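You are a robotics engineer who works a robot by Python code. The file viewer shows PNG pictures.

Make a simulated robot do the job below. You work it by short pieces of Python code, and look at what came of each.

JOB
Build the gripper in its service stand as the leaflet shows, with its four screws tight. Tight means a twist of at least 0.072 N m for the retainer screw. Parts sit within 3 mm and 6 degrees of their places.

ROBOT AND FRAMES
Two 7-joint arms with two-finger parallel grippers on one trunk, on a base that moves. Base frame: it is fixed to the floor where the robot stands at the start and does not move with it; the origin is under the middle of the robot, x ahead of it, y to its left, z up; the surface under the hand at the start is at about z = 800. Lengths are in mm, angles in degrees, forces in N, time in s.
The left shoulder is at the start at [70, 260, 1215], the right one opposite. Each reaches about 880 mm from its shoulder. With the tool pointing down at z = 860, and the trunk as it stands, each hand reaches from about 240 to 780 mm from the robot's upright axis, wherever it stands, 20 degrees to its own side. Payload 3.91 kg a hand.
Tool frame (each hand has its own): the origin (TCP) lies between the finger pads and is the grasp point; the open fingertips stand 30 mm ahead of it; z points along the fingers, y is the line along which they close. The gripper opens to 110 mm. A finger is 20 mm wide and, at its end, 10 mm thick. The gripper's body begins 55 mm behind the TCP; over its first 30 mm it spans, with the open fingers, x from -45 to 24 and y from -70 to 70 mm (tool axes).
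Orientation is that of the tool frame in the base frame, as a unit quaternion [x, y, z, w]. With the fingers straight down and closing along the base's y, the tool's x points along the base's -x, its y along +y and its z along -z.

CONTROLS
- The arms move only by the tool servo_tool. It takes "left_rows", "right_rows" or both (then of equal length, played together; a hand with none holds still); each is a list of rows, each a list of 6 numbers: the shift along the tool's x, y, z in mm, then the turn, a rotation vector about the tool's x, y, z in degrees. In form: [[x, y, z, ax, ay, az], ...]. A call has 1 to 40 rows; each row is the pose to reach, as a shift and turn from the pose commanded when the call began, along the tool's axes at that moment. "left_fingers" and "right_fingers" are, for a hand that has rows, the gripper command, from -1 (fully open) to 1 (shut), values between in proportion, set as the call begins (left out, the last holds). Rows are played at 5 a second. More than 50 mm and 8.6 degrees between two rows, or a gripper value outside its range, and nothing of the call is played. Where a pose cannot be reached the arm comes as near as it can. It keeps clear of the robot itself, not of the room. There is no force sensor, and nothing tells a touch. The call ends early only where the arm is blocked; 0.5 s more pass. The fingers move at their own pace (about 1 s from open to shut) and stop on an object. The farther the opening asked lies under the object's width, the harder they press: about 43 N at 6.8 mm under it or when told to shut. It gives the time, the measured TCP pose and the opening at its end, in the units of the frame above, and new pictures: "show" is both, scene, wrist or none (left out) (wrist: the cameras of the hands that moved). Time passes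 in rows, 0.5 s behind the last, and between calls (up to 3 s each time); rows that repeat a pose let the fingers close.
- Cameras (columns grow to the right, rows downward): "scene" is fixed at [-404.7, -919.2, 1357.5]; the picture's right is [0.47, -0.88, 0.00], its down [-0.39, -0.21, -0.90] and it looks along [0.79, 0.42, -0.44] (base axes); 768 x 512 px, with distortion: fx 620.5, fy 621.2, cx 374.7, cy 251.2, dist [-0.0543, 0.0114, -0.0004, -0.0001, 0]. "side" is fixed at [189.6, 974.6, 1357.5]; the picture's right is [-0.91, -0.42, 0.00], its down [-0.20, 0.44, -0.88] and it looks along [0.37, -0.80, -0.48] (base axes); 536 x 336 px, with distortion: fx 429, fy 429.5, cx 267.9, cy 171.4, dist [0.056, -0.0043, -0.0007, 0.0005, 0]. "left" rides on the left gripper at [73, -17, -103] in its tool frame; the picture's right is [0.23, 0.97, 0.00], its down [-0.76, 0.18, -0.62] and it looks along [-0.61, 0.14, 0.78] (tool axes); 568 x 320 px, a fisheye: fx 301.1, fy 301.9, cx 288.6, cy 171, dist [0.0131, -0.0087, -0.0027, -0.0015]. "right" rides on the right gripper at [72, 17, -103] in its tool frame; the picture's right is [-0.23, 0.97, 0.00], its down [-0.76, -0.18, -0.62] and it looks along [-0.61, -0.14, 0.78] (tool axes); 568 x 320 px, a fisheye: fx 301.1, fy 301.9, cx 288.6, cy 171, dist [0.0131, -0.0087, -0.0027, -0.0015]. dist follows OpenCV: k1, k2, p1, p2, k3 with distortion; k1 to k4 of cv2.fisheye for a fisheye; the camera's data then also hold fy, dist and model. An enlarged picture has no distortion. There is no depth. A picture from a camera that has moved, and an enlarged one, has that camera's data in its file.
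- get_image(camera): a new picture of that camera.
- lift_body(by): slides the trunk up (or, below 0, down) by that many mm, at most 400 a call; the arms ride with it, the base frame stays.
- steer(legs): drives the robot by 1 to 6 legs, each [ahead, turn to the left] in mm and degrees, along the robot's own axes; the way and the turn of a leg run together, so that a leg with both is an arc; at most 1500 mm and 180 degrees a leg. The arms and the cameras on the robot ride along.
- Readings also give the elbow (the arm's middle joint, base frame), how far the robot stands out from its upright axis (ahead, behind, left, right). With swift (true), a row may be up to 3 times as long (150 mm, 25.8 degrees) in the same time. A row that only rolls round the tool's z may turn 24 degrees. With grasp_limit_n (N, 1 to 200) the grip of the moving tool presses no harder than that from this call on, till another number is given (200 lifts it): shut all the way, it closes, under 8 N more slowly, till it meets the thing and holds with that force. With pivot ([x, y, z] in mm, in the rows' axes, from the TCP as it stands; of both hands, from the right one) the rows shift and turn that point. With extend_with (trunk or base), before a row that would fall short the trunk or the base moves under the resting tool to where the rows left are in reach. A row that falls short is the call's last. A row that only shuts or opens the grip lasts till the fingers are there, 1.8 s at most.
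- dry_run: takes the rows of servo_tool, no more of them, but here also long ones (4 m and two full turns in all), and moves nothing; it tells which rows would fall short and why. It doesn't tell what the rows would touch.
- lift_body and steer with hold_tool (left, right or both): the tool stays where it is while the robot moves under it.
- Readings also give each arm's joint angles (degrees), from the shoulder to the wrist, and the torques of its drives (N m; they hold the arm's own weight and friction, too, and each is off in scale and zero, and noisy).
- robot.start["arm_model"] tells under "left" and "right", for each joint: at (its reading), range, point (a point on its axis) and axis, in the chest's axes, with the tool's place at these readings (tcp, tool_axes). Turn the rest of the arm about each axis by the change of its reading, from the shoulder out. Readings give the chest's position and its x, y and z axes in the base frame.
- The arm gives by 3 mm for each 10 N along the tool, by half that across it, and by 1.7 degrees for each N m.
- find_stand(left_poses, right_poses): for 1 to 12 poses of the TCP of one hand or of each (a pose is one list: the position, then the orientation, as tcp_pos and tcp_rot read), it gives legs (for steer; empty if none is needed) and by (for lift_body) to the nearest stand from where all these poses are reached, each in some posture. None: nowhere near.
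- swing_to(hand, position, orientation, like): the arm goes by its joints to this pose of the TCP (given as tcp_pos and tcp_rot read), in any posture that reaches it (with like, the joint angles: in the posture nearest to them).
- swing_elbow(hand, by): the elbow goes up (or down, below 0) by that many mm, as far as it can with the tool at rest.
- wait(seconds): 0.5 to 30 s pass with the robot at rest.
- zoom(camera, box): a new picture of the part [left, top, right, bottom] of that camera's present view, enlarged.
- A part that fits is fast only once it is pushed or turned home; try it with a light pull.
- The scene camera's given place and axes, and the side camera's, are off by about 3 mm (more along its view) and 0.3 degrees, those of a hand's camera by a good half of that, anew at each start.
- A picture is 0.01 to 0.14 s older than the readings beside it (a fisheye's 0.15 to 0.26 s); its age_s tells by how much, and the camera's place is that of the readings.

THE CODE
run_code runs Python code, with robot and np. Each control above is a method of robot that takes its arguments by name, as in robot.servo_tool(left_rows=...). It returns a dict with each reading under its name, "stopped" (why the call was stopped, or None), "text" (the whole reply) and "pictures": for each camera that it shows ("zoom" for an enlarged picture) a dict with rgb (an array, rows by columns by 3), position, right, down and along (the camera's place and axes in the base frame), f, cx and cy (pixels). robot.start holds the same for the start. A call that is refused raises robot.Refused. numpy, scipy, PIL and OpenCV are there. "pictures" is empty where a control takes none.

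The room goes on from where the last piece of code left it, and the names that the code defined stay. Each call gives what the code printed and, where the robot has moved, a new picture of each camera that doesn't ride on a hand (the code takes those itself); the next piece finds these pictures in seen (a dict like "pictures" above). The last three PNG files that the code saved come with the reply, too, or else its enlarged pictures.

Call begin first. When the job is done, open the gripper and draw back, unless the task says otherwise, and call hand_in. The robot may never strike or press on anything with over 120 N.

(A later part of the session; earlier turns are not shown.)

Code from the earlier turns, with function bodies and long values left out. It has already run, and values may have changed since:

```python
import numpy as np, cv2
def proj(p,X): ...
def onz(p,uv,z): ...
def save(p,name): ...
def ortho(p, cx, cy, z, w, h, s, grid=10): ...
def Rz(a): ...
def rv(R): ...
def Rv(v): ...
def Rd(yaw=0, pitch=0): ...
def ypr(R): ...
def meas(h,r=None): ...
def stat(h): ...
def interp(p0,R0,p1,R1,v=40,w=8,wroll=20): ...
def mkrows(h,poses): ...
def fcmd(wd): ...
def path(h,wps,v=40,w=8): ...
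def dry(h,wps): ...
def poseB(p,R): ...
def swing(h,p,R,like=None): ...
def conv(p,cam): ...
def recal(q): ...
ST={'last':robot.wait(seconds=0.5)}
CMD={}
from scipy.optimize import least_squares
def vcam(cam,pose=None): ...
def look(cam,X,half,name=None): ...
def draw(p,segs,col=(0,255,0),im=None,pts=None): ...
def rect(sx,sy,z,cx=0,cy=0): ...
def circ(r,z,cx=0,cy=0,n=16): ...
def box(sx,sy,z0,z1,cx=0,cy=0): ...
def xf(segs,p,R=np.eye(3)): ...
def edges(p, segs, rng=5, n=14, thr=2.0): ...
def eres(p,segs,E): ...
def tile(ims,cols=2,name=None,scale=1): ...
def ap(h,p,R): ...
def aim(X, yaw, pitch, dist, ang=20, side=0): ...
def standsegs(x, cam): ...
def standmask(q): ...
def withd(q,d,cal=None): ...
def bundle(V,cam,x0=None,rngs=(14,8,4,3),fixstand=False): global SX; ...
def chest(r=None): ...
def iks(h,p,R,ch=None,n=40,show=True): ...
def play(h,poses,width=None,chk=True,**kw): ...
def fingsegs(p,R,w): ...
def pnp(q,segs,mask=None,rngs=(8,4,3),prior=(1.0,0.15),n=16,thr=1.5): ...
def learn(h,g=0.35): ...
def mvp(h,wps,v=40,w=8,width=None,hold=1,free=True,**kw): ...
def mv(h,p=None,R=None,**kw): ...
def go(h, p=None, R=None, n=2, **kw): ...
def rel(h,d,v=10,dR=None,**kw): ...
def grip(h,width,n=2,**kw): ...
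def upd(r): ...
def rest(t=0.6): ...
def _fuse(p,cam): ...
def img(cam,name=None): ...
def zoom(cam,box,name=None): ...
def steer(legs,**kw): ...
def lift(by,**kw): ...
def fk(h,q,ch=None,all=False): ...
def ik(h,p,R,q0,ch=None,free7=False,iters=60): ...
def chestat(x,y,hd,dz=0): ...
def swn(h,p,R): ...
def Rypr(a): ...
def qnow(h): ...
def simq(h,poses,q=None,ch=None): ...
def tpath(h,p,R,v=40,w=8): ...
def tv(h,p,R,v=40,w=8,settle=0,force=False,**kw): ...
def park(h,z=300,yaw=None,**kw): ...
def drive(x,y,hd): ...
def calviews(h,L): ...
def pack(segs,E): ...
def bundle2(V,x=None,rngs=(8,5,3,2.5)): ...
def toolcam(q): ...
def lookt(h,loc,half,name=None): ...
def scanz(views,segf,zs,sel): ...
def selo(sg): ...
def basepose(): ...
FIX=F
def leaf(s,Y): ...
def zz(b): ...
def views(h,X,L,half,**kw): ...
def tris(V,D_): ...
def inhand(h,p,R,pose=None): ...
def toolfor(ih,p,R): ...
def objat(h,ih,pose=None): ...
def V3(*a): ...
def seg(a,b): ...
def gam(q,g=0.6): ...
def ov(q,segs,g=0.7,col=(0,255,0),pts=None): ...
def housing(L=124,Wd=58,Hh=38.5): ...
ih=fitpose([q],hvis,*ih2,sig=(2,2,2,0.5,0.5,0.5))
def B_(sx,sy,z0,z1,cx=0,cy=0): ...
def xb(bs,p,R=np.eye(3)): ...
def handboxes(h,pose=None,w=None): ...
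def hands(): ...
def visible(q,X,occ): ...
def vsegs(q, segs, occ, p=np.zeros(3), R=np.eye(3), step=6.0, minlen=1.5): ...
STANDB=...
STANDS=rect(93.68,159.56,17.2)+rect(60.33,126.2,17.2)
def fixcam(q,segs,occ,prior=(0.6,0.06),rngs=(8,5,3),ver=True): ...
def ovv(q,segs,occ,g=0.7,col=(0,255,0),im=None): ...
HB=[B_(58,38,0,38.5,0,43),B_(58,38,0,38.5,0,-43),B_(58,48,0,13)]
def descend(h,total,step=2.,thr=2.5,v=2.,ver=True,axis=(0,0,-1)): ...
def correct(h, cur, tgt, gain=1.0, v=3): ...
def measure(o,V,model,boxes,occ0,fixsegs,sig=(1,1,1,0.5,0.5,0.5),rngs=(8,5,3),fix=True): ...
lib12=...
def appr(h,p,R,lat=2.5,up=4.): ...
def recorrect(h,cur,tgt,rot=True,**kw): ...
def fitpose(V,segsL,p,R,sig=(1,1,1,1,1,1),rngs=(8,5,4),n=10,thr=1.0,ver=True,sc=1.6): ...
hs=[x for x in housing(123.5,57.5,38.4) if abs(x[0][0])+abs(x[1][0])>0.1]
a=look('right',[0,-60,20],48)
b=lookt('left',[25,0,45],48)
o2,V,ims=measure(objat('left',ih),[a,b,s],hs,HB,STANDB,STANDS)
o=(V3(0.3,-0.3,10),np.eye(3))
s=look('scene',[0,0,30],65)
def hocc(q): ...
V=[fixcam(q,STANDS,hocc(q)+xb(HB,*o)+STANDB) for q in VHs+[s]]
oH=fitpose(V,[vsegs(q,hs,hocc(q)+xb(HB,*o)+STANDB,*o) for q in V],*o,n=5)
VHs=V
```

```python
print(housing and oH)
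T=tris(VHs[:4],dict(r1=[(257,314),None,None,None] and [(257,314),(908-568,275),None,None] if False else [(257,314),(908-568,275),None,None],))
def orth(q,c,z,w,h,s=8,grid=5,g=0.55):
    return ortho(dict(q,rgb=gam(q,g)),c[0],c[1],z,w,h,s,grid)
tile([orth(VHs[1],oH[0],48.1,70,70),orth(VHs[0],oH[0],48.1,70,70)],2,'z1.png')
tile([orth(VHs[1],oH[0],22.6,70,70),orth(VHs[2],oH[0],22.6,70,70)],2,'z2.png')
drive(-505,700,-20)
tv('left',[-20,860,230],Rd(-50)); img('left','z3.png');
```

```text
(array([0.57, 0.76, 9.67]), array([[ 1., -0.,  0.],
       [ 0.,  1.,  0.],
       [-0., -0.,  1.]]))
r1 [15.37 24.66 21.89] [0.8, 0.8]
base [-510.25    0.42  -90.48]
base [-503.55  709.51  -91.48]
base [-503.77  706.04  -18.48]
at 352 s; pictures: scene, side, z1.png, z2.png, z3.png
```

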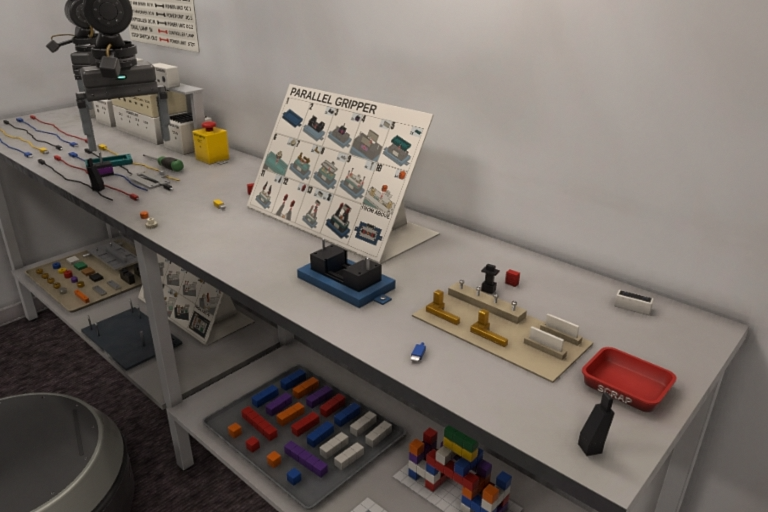

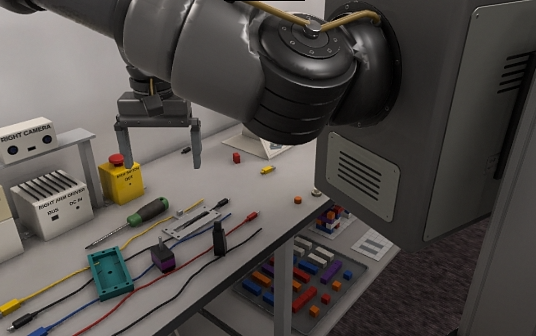

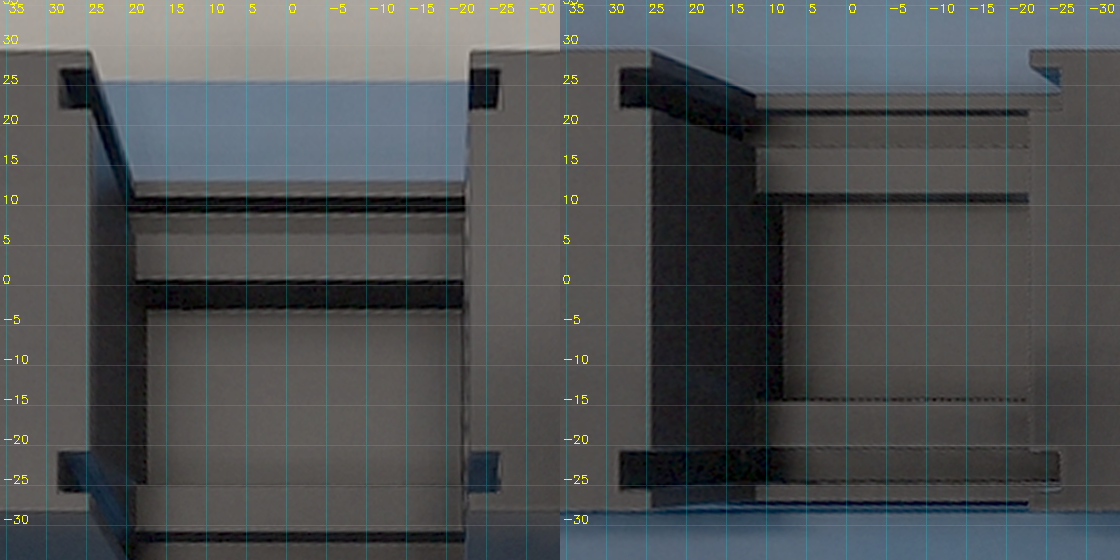

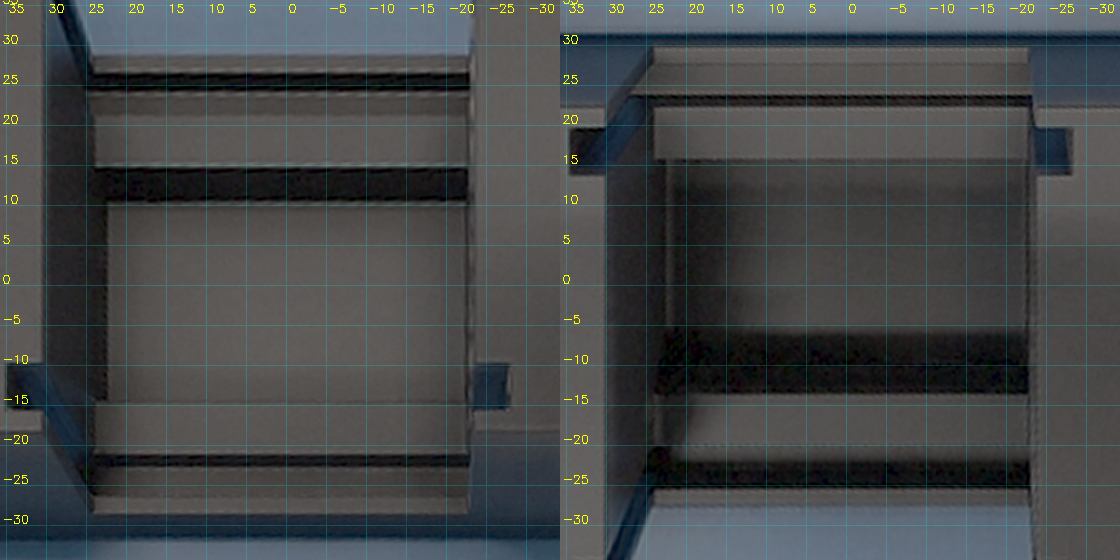

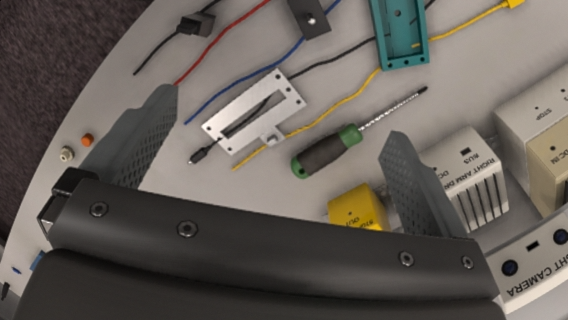

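```python
q=img('left')
for n,u,z in [('motor',(311,17),35),('tray',(399,20),10),('ret',(255,112),3),('drv',(327,151),12),('tip',(427,88),3),('finger',(195,25),25),('cap',(88,141),8),('pin',(66,154),8)]: print(n,onz(q,u,z))
X=onz(q,(311,17),35); X[2]=25
VM=views('left',X,[(-20,5,260,22),(-110,0,260,24),(-200,0,260,24),(-290,0,260,24)],45)
tile([gam(v) for v in VM],2,'z1.png');
```

```text
motor [-27.19 895.36  35.  ]
tray [ 31.55 972.86  10.  ]
ret [ 31.83 773.19   3.  ]
drv [127.78 814.69  12.  ]
tip [128.28 966.64   3.  ]
finger [-92.77 798.81  25.  ]
cap [-96.26 550.59   8.  ]
pin [-113.84  490.79    8.  ]
(-20, 5, 260, 22) path bad: m7 -3 margin -1 err 0.0 q [ 112.   54. -125.  145.  -69.  -11.  175.]
at 362 s; pictures: scene, side, z1.png
```

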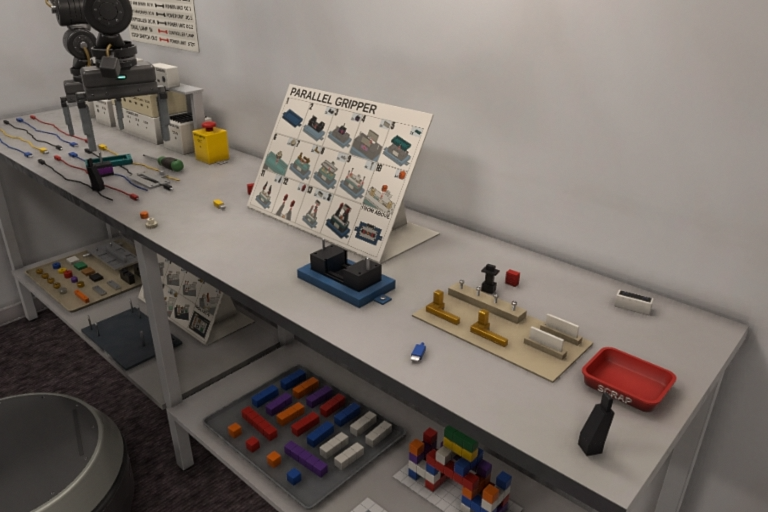

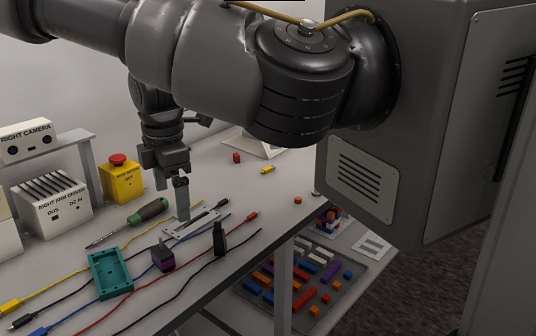

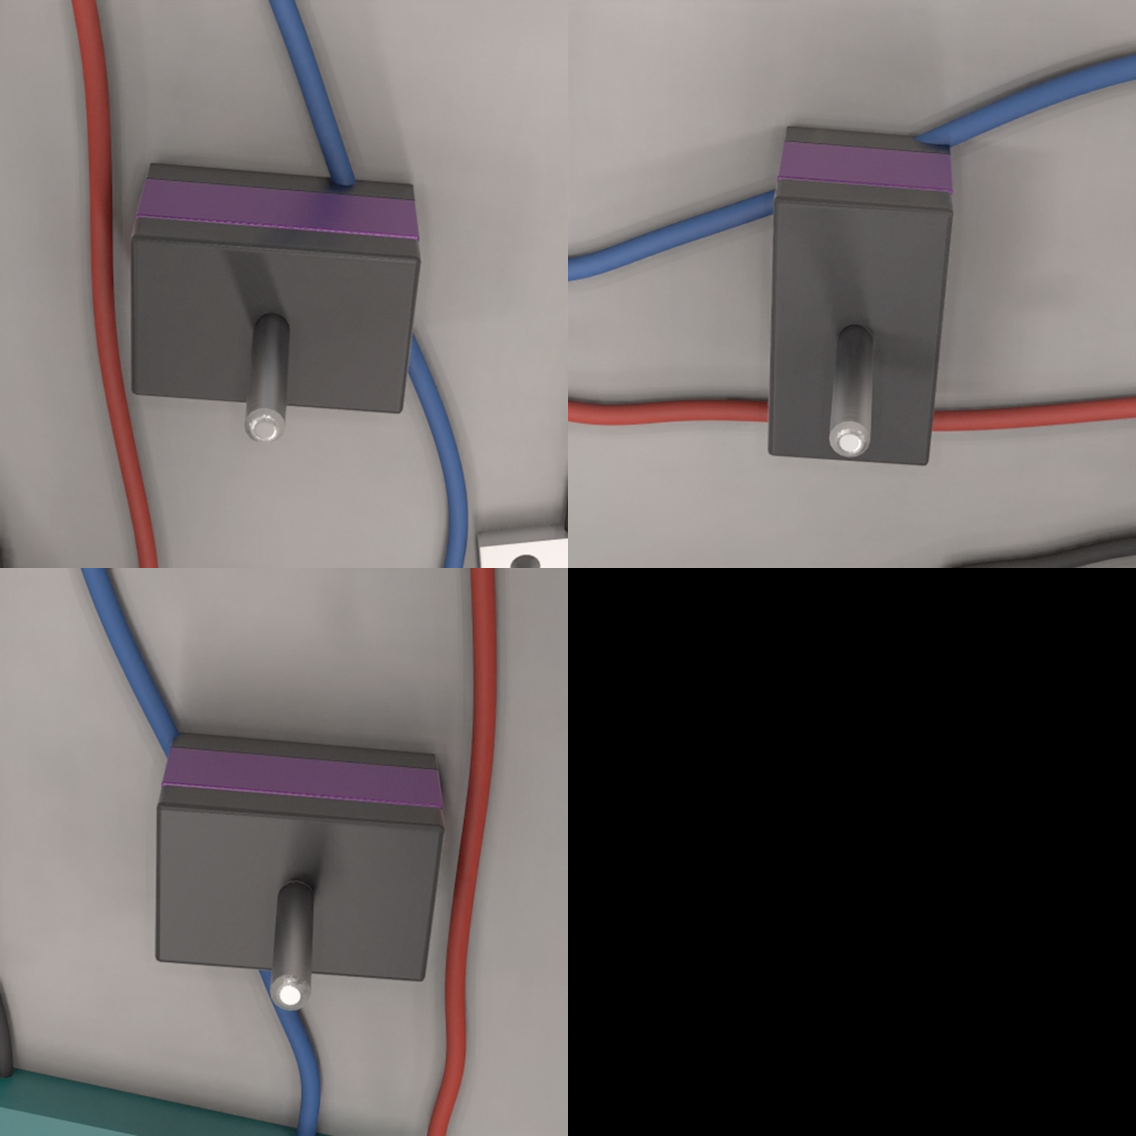

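```python
M=tris(VM,dict(A=[(132,394),(361,465),(443,258)],B=[(133,237),(200,455),(424,413)],C=[(402,413),(384,209),(158,236)],D=[(419,258),(208,196),(156,393)],tip=[(264,429),(281,443),(290,427)],Db=[(413,185),(219,127),None],Cb=[None,(381,137),(177,166)]))
def frame(M,a='ABCD'):
    c=np.mean([M[k] for k in a],0); d=(M[a[2]]+M[a[3]]-M[a[0]]-M[a[1]])/2; yaw=np.degrees(np.arctan2(d[1],d[0])); print('centre',c,'yaw',yaw)
    for k,v in M.items(): print(' ',k,(v-np.r_[c[:2],0])@Rz(yaw))
    return c,yaw
mc,my=frame(M)
```

```text
A [-53.46 886.41  35.53] [0.13, 0.14, 0.25]
B [-48.02 913.2   35.67] [0.15, 0.33, 0.25]
C [ -9.33 877.61  35.4 ] [0.16, 0.23, 0.15]
D [ -4.   904.18  35.27] [0.11, 0.04, 0.11]
tip [-28.78 895.41  68.67] [0.04, 0.31, 0.32]
Db [ -3.78 904.44   4.79] [0.03, 0.03]
Cb [ -9.5  877.75   3.13] [0.18, 0.18]
centre [-28.7  895.35  35.47] yaw -11.427979156527929
  A [-22.5  -13.67  35.53]
  B [-22.47  13.67  35.67]
  C [ 22.5  -13.55  35.4 ]
  D [22.46 13.55 35.27]
  tip [-0.09  0.04 68.67]
  Db [22.62 13.84  4.79]
  Cb [ 22.31 -13.45   3.13]
at 362 s; pictures: none, as the robot has not moved
```

```python
def motor(L=45.4,Wd=27.4,Hh=32): return box(Wd,L,0.4,Hh-0.2)
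MB=[B_(27.4,45.4,0,32),B_(6,6,32,65)]
shaft=[seg([0,0,32],[0,0,65])]+circ(2.9,64,0,0,12)
om=(np.r_[mc[:2],1.5],Rz(my+90))
tv('left',np.r_[mc[:2],140],Rd(my-180),width=55,settle=1)
mv('left',np.r_[mc[:2],45],Rd(my-180),v=15); go('left',np.r_[mc[:2],45],Rd(my-180),n=1); stat('left')
q=lookt('left',[0,0,15],40); occ=hands()+xb(MB,*om)
o2=fitpose([q],vsegs(q,motor(),occ,*om),*om,sig=(1.5,1.5,1.5,0.1,0.1,1),rngs=(14,8,4),n=5); print(o2[0],rv(o2[1]),inhand('left',*o2,pose=q['tool'])[0])
save(ov(q,xf(motor()+shaft,*o2)),'z1.png')
```

```text
left p [-28.17 895.35  46.1 ] ypr [168.47  -0.06  -0.25] w 55.2 q [91.5, 48.8, -124.4, 123.3, -61.0, -16.8, -12.7] dcmd [0.53 0.   1.1 ]
fit d [ 0.89  0.79  1.28 -0.06 -0.05  0.01] n 89 med 0.57 inl 0.78
[-27.81 896.14   2.78] [-0.08 -0.   78.58] [ 0.47 -0.52 42.68]
at 370 s; pictures: scene, side, z1.png
```

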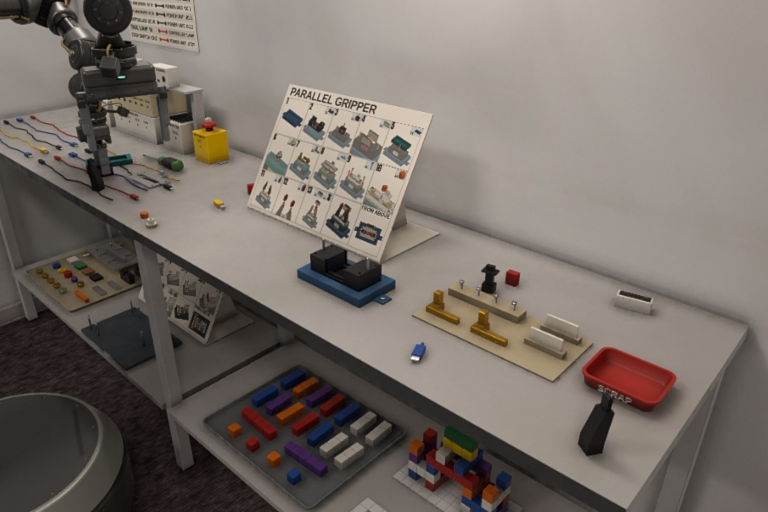

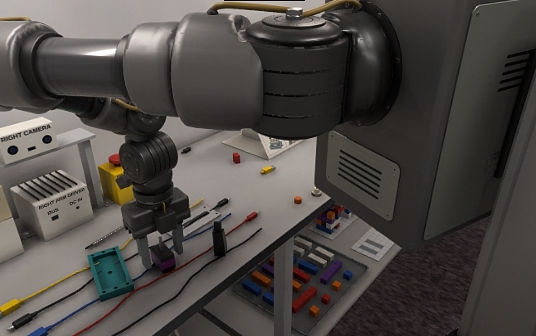

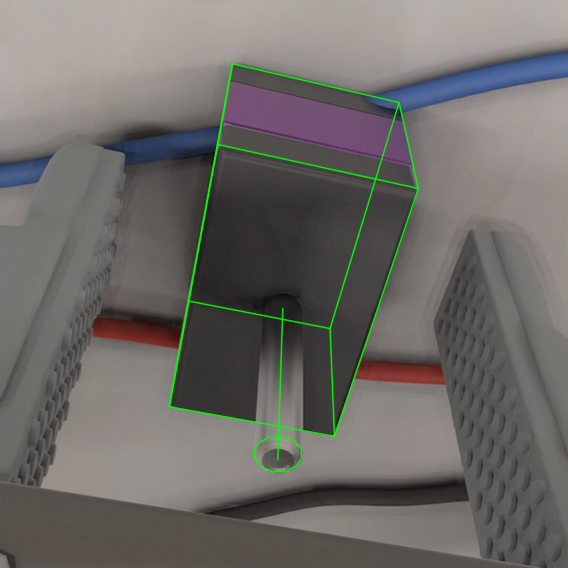

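```python
def grasp(h,o,model,boxes,force=45,loc=(0,0,15),half=40,up=60,sig=(1.5,1.5,1.5,0.5,0.5,0.7)):
    ih=inhand(h,*o); w=grip(h,0,8,grasp_limit_n=force); print('width',w)
    rel(h,[0,0,12],v=4); rel(h,[0,0,up-12],v=15)
    return refit(h,(ih[0]*[1,0,1] if abs(ih[0][1])<3 else ih[0],ih[1]),model,boxes,loc,half,sig)
def refit(h,ih,model,boxes,loc=(0,0,15),half=40,sig=(1.5,1.5,1.5,0.5,0.5,0.7),rngs=(12,7,4),name='z1.png'):
    q=toolcam(lookt(h,loc,half)); occ=handboxes(h,(np.zeros(3),np.eye(3)))+xb(boxes,*ih)
    ih2=fitpose([q],vsegs(q,model,occ,*ih),*ih,sig=sig,rngs=rngs,n=5); print('in hand',ih2[0],ypr(ih2[1]),'w',ST['last'][h+'_width'])
    save(ov(q,xf(model,*ih2)),name); return ih2
ih=grasp('left',o2,motor(),MB,up=80)
park('left',z=280); drive(-510,0,0)
def hfid(Hh=38.4):
    s=[]
    for sg in(1,-1):
        P=[(-28.75,61.75),(28.75,61.75),(28.75,23.9),(26.5,23.9),(26.5,27.6),(21.5,27.6),(21.5,23.9),(-21.5,23.9),(-21.5,27.6),(-26.5,27.6),(-26.5,23.9),(-28.75,23.9)]
        s+=[seg([P[i][0],sg*P[i][1],Hh],[P[(i+1)%12][0],sg*P[(i+1)%12][1],Hh]) for i in range(12)]
        for x in(-28.75,28.75): s+=[seg([x,sg*61.75,8],[x,sg*61.75,Hh]),seg([x,sg*23.9,13],[x,sg*23.9,Hh])]
        for x in(-20.0,20.0): s+=circ(2.75,Hh,x,sg*56.0,8)
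    return s
HB=[B_(57.5,37.85,0,38.4,0,42.825),B_(57.5,37.85,0,38.4,0,-42.825),B_(57.5,48,0,6),B_(14.2,48,0,12,21.6),B_(14.2,48,0,12,-21.6),B_(5,5,38.4,60.5,0,56),B_(5,5,38.4,60.5,0,-56)]
oH=(V3(0.57,1.0,9.67),np.eye(3)); FID=xf(hfid(),*oH); OCC=STANDB+xb(HB,*oH)
tgt=(oH[0]+[0,0,42],np.eye(3))
tp,tR=toolfor(ih,tgt[0],Rz(180) if ypr(ih[1].T)[0]>0 else np.eye(3)); print(tp,ypr(tR))
```

```text
width 27.1
fit d [-0.06  0.22 -0.45 -0.17 -0.08 -0.06] n 70 med 0.58 inl 0.80
in hand [ 0.17  0.22 42.88] [89.83 -0.46 -0.08] w 27.1
base [-497.75  705.15  -92.08]
base [-502.57  706.98  -90.48]
base [-507.35    2.74  -90.68]
base [-505.92    4.36    1.32]
[ 0.7   0.77 94.55] [-90.17  -0.08  -0.46]
at 394 s; pictures: scene, side, z1.png
```

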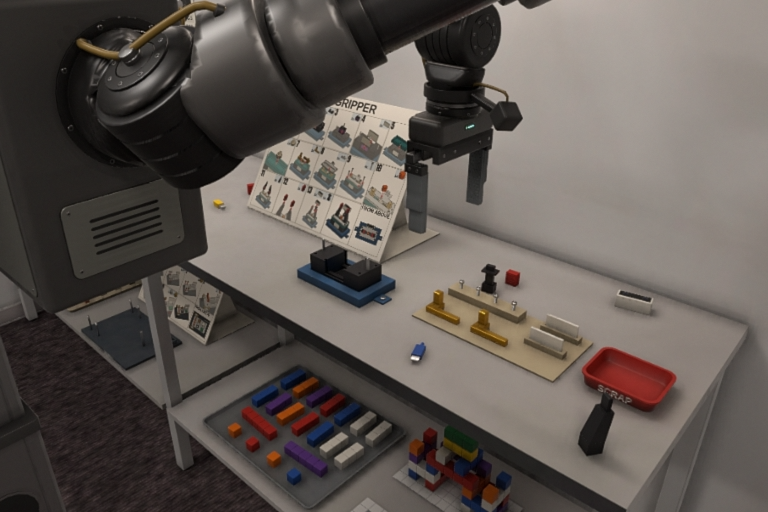

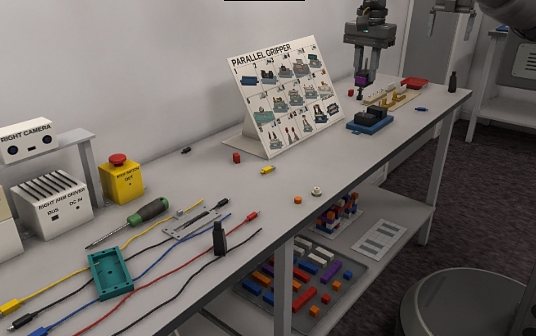

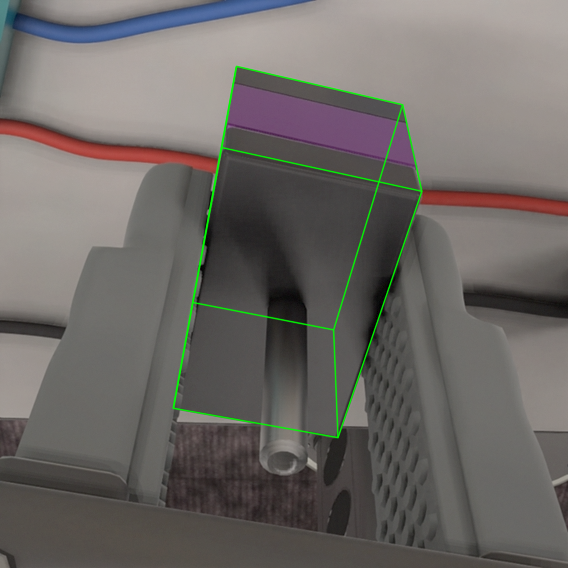

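```python
tv('left',tp+[0,0,50],tR); go('left',tp+[0,0,3],tR); appr('left',tp,tR)
OBS=aim([0,0,45],30,28,330,20); print(OBS[0]); tv('right',*OBS); stat('right')
def sym(ih,o_R):
    return ih
ihm=(ih[0],ih[1]@(Rz(180) if ypr(ih[1].T)[0]>0 else np.eye(3)))
def shots(X,half=45,h='left',loc=None,obs='right'):
    V=[look(h,X,half) if loc is None else lookt(h,loc,half)]
    if obs: V.append(look(obs,X,half*1.25))
    V.append(look('scene',X,max(half*1.1,55))); return V
V=shots([0,0,50],50,loc=[8,0,40])
o2,V,ims=measure(objat('left',ihm),V,motor(),MB,OCC,FID)
tile(ims[:2],2,'z1.png'); save(ims[2],'z2.png')
```

```text
[-115.45  -66.65  208.67]
right p [-116.09  -65.89  209.  ] ypr [29.85 28.13  0.02] w 110.2 q [128.7, -4.1, -135.2, 144.0, -36.7, -34.0, -169.0] dcmd [-0.42  0.5   0.21]
fixcam left [-0.88  1.05 -0.66 -0.06 -0.01  0.05] 0.64 43
fixcam right [-0.1  -0.18 -0.4   0.03 -0.05  0.02] 0.3 65
fixcam scene [ 1.52  3.94 -1.59 -0.05 -0.03 -0.05] 0.43 61
fit d [-0.91  0.82 -0.4   0.37  0.37  0.29] n 155 med 1.00 inl 0.60
pose [-0.3   0.16 51.52] [0.53 0.6  0.07]
at 410 s; pictures: scene, side, z1.png, z2.png
```

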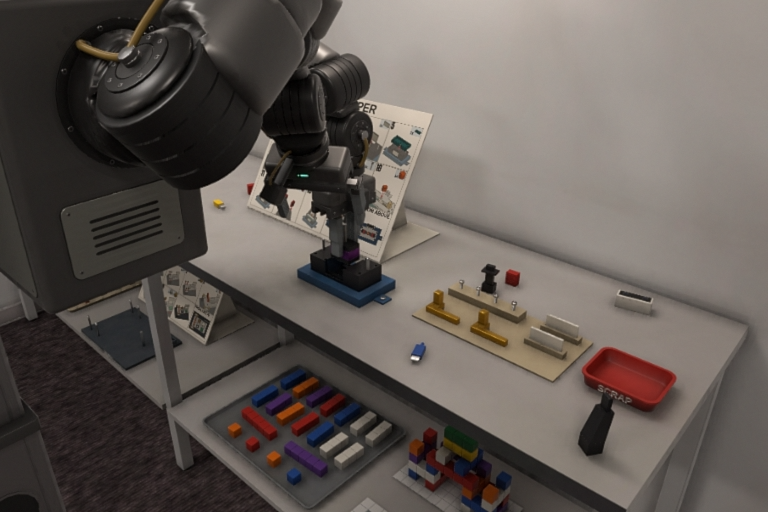

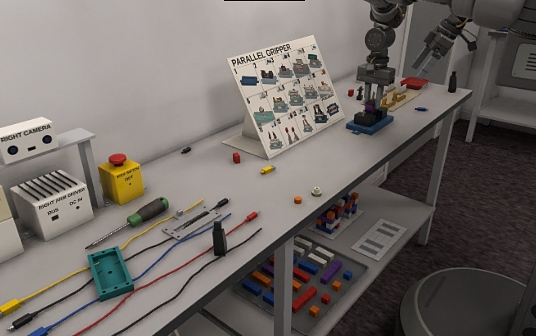

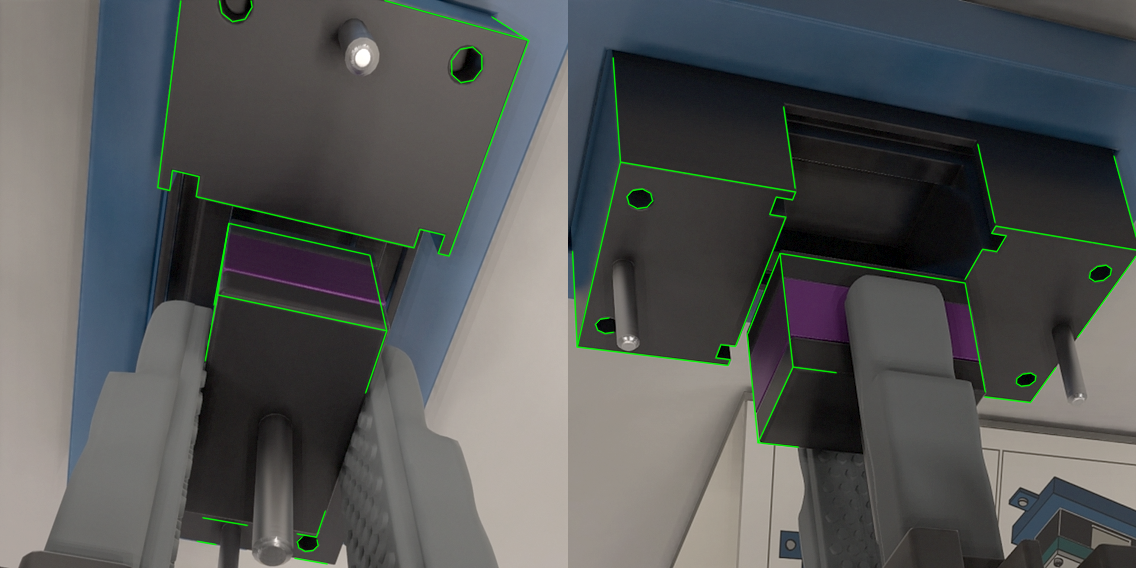

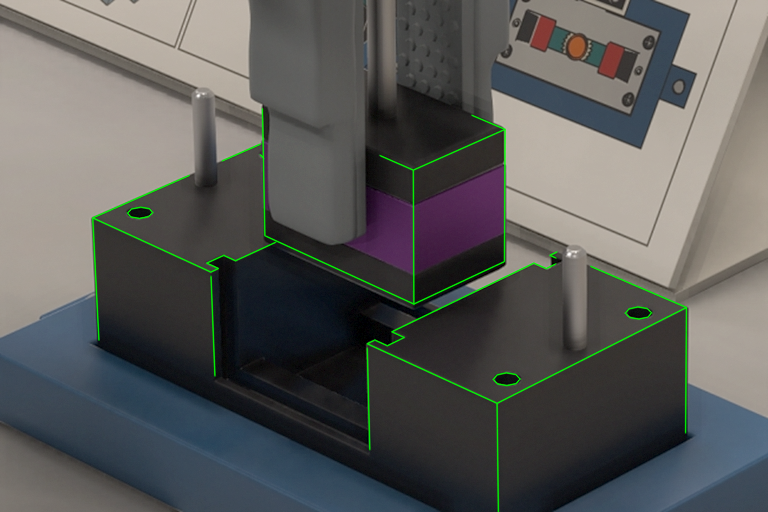

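```python
def align(h,o,tgt,model,boxes,shot,tol=0.25,n=4,rot='z',gain=0.8,lat=2.5,up=4.,sig=(1,1,1,0.3,0.3,0.5),measured=True,rngs=(8,5,4)):
    ims=None
    for it in range(n+1):
        if it>0 or not measured:
            o,V,ims=measure(o,shot(),model,boxes,OCC,FID,sig=sig,rngs=rngs); ST['V']=V
        e=np.asarray(tgt[0])-o[0]; er=rv(tgt[1]@o[1].T)
        if (np.abs(e[:2]).max()<tol and abs(er[2])<0.3 and abs(e[2])<1.5) or it==n: break
        t2=(o[0]+e*[gain,gain,1],tgt[1]); recorrect(h,o,t2,rot=rot,lat=lat,up=up)
        o=(t2[0],tgt[1] if rot is True else Rz(er[2])@o[1])
    print('ALIGN err',-e,-er)
    if ims: tile(ims[:-1],2,'z1.png'); save(ims[-1],'z2.png')
    return o
import contextlib,io
def fixcam(q,segs,occ,prior=(0.6,0.06),rngs=(8,5,3),ver=False):
    if q['cam'] in FIX: prior=(0.6,0.15)
    sg=vsegs(q,segs,occ); c,d,e=pnp(q,sg,None,rngs,prior,n=5,thr=1.0); c['_g']=q['_g']
    if ver or e>0.9 or np.abs(d[:3]).max()>2.2: print('fixcam',q['cam'],d,round(e,2),len(sg))
    return c
shot=lambda: shots([0,0,50],50,loc=[8,0,40])
o=align('left',o2,tgt,motor(),MB,shot)
d=descend('left',26,step=4,thr=3)
o,V,ims=measure((o[0]-[0,0,d],o[1]),shots([0,0,35],50,loc=[8,0,30]),motor(),MB,OCC,FID,sig=(1,1,1,0.3,0.3,0.5)); tile(ims[:2],2,'z1.png'); save(ims[2],'z2.png')
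```

```text
fixcam scene [ 1.43  4.09 -1.57 -0.06 -0.03 -0.05] 0.43 59
fit d [-0.09  0.17 -1.03  0.01 -0.09  0.04] n 148 med 0.76 inl 0.59
pose [ 0.31  1.   50.64] [0.54 0.5  0.04]
fixcam scene [ 1.41  4.13 -1.59 -0.06 -0.03 -0.05] 0.43 59
fit d [-0.06 -0.32 -1.11  0.07  0.28  0.24] n 181 med 0.85 inl 0.62
pose [ 0.45  0.68 50.56] [0.61 0.79 0.24]
fixcam scene [ 1.42  3.86 -1.5  -0.06 -0.03 -0.04] 0.42 59
fit d [ 0.09  0.36 -0.53  0.02  0.2   0.28] n 176 med 0.79 inl 0.57
pose [ 0.63  1.29 51.14] [0.64 0.99 0.27]
fixcam scene [ 1.33  4.07 -1.5  -0.06 -0.03 -0.05] 0.42 61
fit d [ 0.07  0.56  1.49  0.13 -0.14 -0.2 ] n 192 med 1.08 inl 0.53
pose [ 0.65  1.62 53.16] [ 0.77  0.85 -0.2 ]
ALIGN err [0.08 0.62 1.49] [ 0.77  0.85 -0.2 ]
descend [(4, 0.1, -0.7, -0.9), (8, -1.5, 0.4, -0.7), (12, -1.9, -0.3, -0.3), (16, -1.0, 0.5, -0.1), (20, -1.3, -0.1, 0.0), (24, -1.1, -0.2, 0.2), (26, -0.7, -1.9, -1.9)] tilt [ 0.09  0.13 -0.08]
fixcam scene [ 1.6   3.97 -1.4  -0.07 -0.04 -0.02] 0.51 59
fit d [-0.28 -0.74 -1.22 -0.24  0.08  0.33] n 128 med 0.86 inl 0.63
pose [ 0.37  0.88 25.94] [0.53 0.93 0.13]
at 425 s; pictures: scene, side, z1.png, z2.png
```

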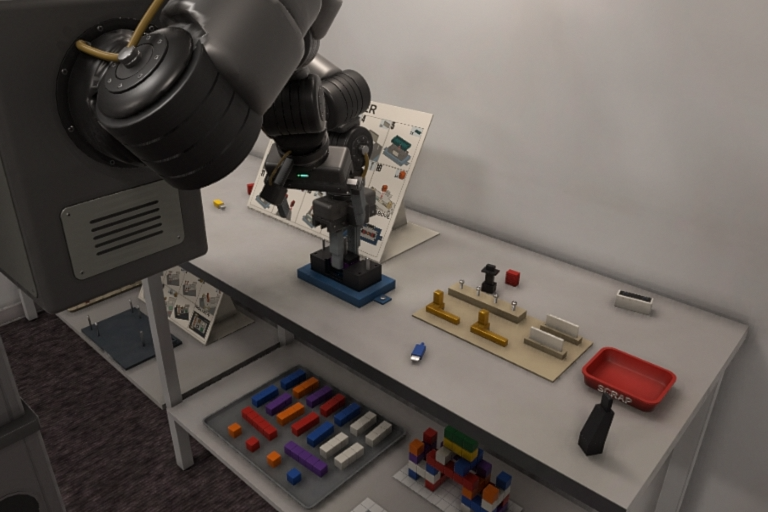

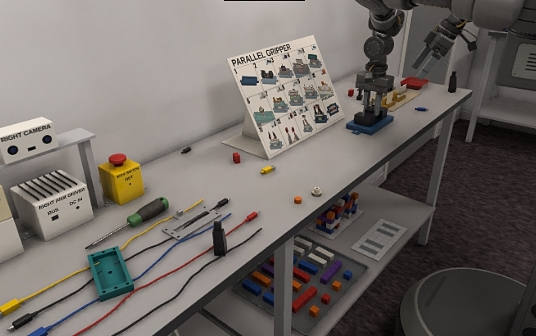

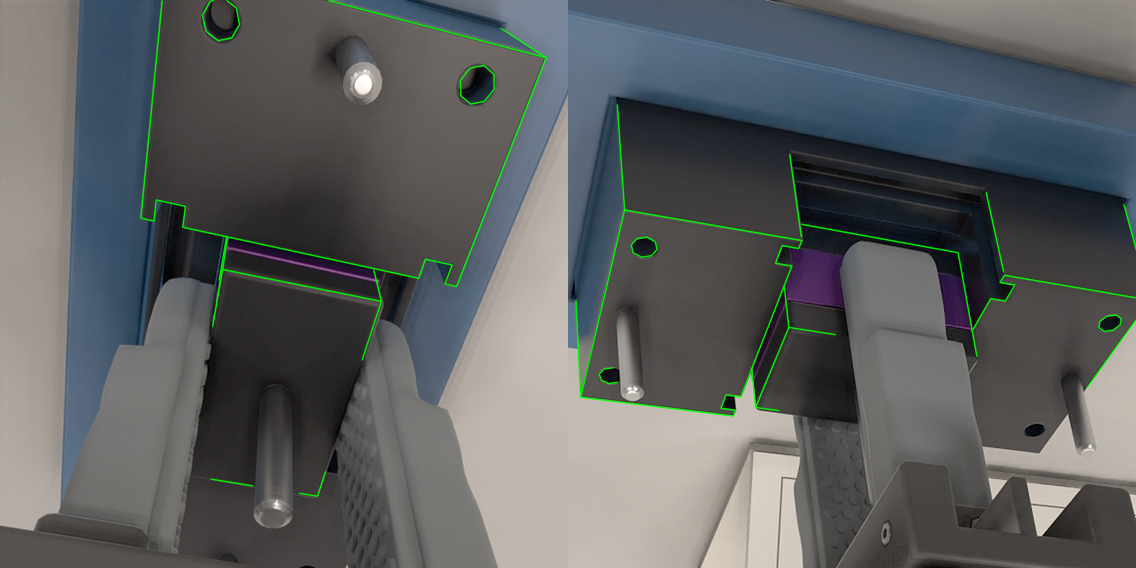

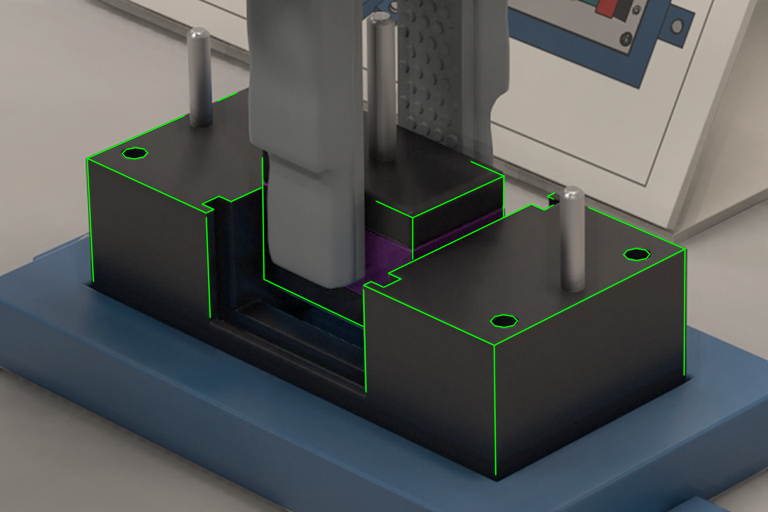

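```python
def fixcam(q,segs,occ,prior=(0.6,0.06),rngs=(8,5,3),ver=False):
    if q['cam'] in FIX: prior=(0.3,0.15)
    sg=vsegs(q,segs,occ); c,d,e=pnp(q,sg,None,rngs,prior,n=5,thr=1.0); c['_g']=q['_g']
    if ver or e>1.0 or np.abs(d[:3]).max()>2.5: print('fixcam',q['cam'],d,round(e,2),len(sg))
    return c
d=descend('left',15,step=2.5,thr=2.5)
o,V,ims=measure(objat('left',ihm),shots([0,0,35],50,loc=[8,0,20]),motor(),MB,OCC,FID,sig=(1,1,1.5,0.3,0.3,0.5)); tile(ims[:2],2,'z1.png'); save(ims[2],'z2.png')
```

```text
descend [(2.5, 0.1, 0.0, -0.6), (5.0, 0.8, -0.2, -0.7), (7.5, -1.2, -1.0, -0.6), (10.0, 0.4, 0.3, -2.1), (12.5, -0.0, 0.6, 0.0), (15.0, -0.1, 0.6, 2.5)] tilt [-0.03 -0.21  0.08]
fit d [-0.86 -0.89 -0.44  0.25  0.08  0.22] n 81 med 0.62 inl 0.69
pose [ 0.72  1.37 15.58] [ 0.22 -0.13 -0.33]
at 430 s; pictures: scene, side, z1.png, z2.png
```

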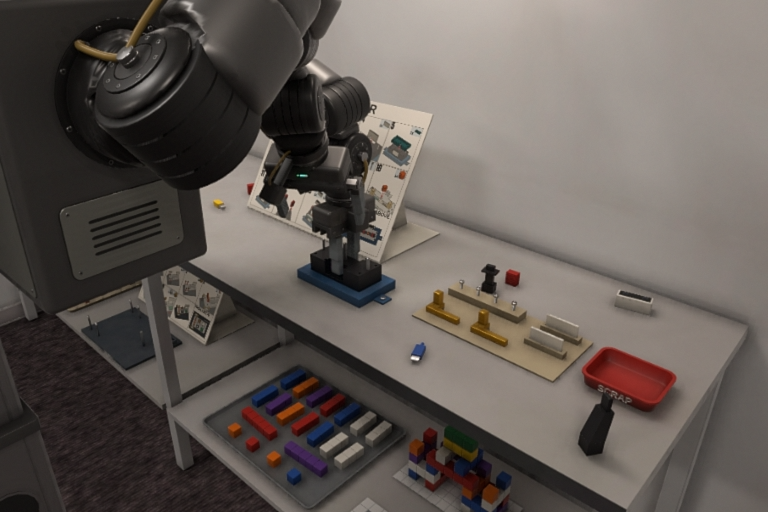

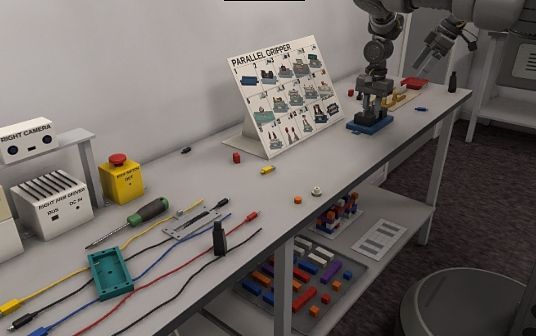

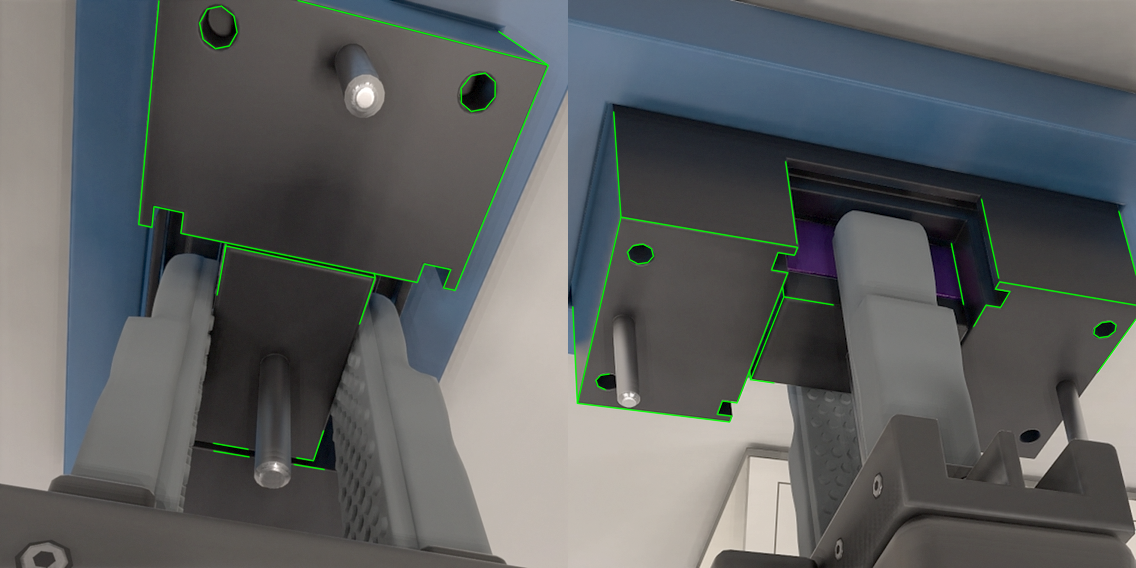

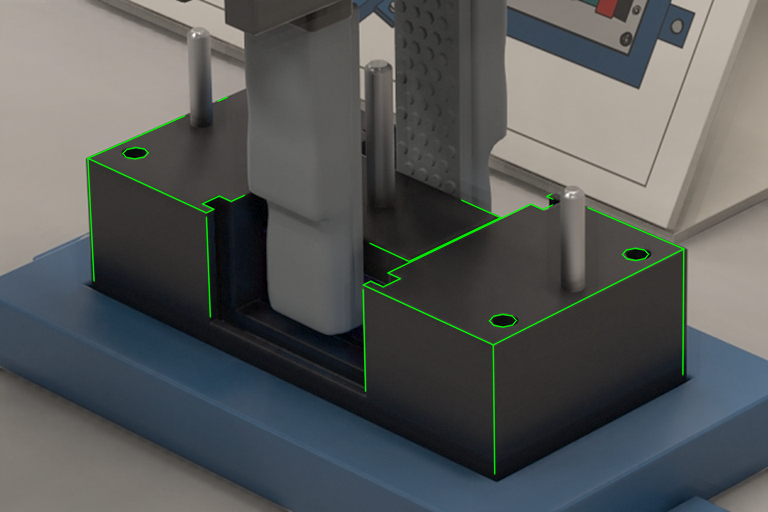

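```python
rel('left',[0,0,2.5],v=2); print(grip('left',42,5)); rel('left',[0,0,75],v=15)
a=look('right',[0,0,45],60)
park('left',z=280,width=110)
tv('right',[20,-290,230],Rd(60)); q=img('right','z1.png'); save(gam(a),'z2.png')
S=img('scene')
for n,u,z in [('cover1',(546,342),22),('cover2',(562,327),22),('rack1',(439,298),35),('rack2',(483,317),35),('s1',(461,283),32),('s4',(514,303),32),('bracket',(490,267),52),('pad',(512,272),25),('cam',(635,295),22)]: print(n,onz(S,u,z))
```

```text
42.1
cover1 [  50.38 -379.13   22.  ]
cover2 [ 104.1  -377.35   22.  ]
rack1 [  25.6  -194.02   35.  ]
rack2 [  26.43 -280.2    35.  ]
s1 [  95.77 -188.03   32.  ]
s4 [ 100.56 -291.14   32.  ]
bracket [ 146.9  -211.79   52.  ]
pad [ 202.36 -225.21   25.  ]
cam [ 279.93 -422.96   22.  ]
at 448 s; pictures: scene, side, z1.png, z2.png
```

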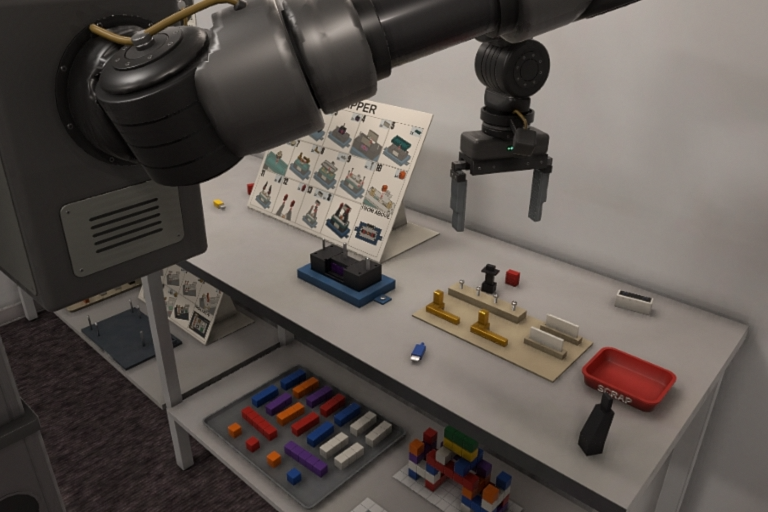

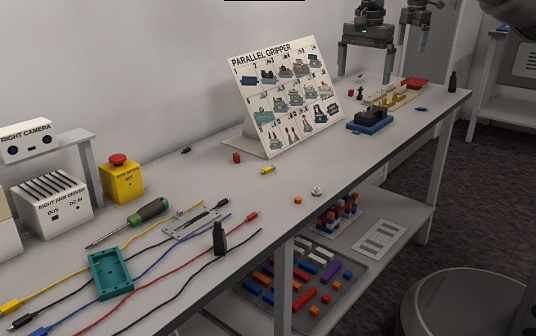

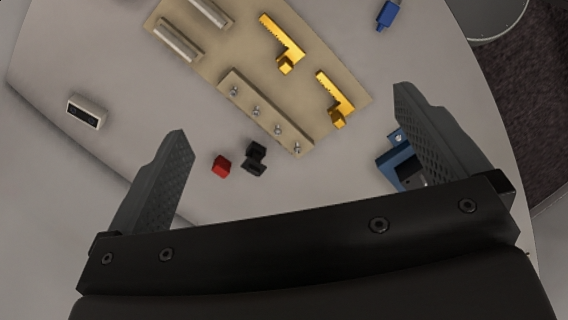

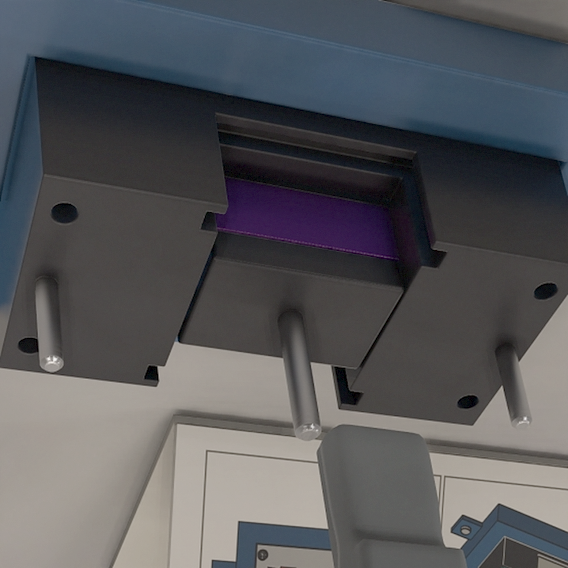

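```python
X=V3(68,-373,20)
VC=views('right',X,[(20,5,230,22),(100,0,230,24),(190,0,230,24),(280,0,230,24)],58)
tile([gam(v,0.9) for v in VC],2,'z1.png');
```

```text
at 462 s; pictures: scene, side, z1.png
```

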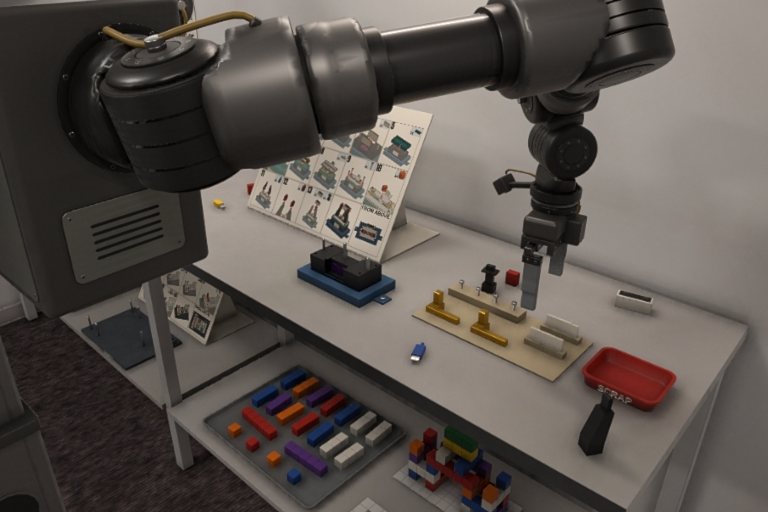

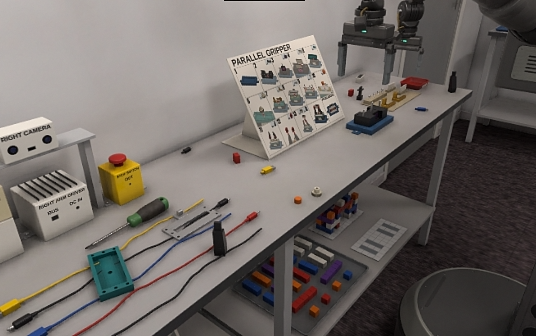

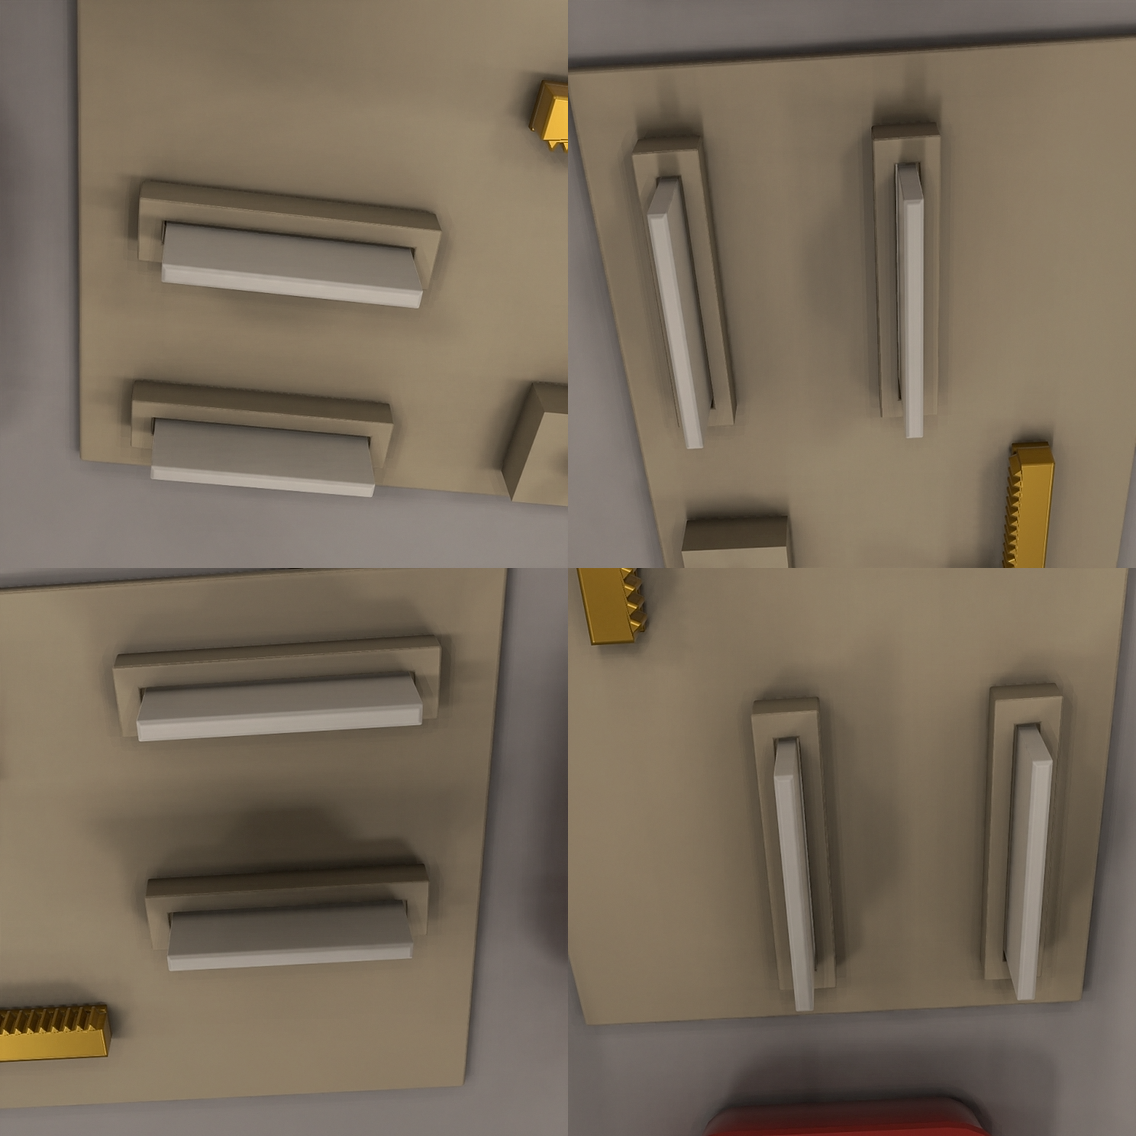

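```python
C=tris(VC,dict(a1=[(162,273),(345,202),(412,383),(237,442)],b1=[(421,299),(347,438),(168,395),(215,208)],a2=[(151,472),(88,213),(422,148),(457,431)],b2=[(374,490),(127,448),(137,165),(473,193)],
 h1=[(139,198),(373,135),None,(212,421)],h2=[(441,231),None,None,(184,145)],hb=[(143,180),(370,122),None,None],mat=[(81,460),None,None,None][:1]*0+[(143,180),(370,122),None,None]))
for k in'12':
    d=C['b'+k]-C['a'+k]; print((C['a'+k]+C['b'+k])/2,np.linalg.norm(d),np.degrees(np.arctan2(-d[0],d[1])))
```

```text
a1 [  55.54 -400.01   33.79] [0.97, 0.98, 0.87, 0.63]
b1 [  55.45 -346.69   33.48] [1.14, 0.95, 1.08, 0.57]
a2 [ 105.14 -400.29   33.54] [1.15, 0.82, 0.84, 0.66]
b2 [ 105.1  -346.72   33.52] [1.11, 0.66, 0.91, 0.71]
h1 [  48.5  -405.88   14.21] [0.78, 1.15, 0.65]
h2 [  49.18 -340.11   14.07] [0.39, 0.39]
hb [  47.9  -405.71    5.11] [0.97, 0.97]
mat [  47.9  -405.71    5.11] [0.97, 0.97]
[  55.5  -373.35   33.64] 53.324096238065515 0.09594860278817734
[ 105.12 -373.5    33.53] 53.5698673635094 0.04623737300928826
at 462 s; pictures: none, as the robot has not moved
```

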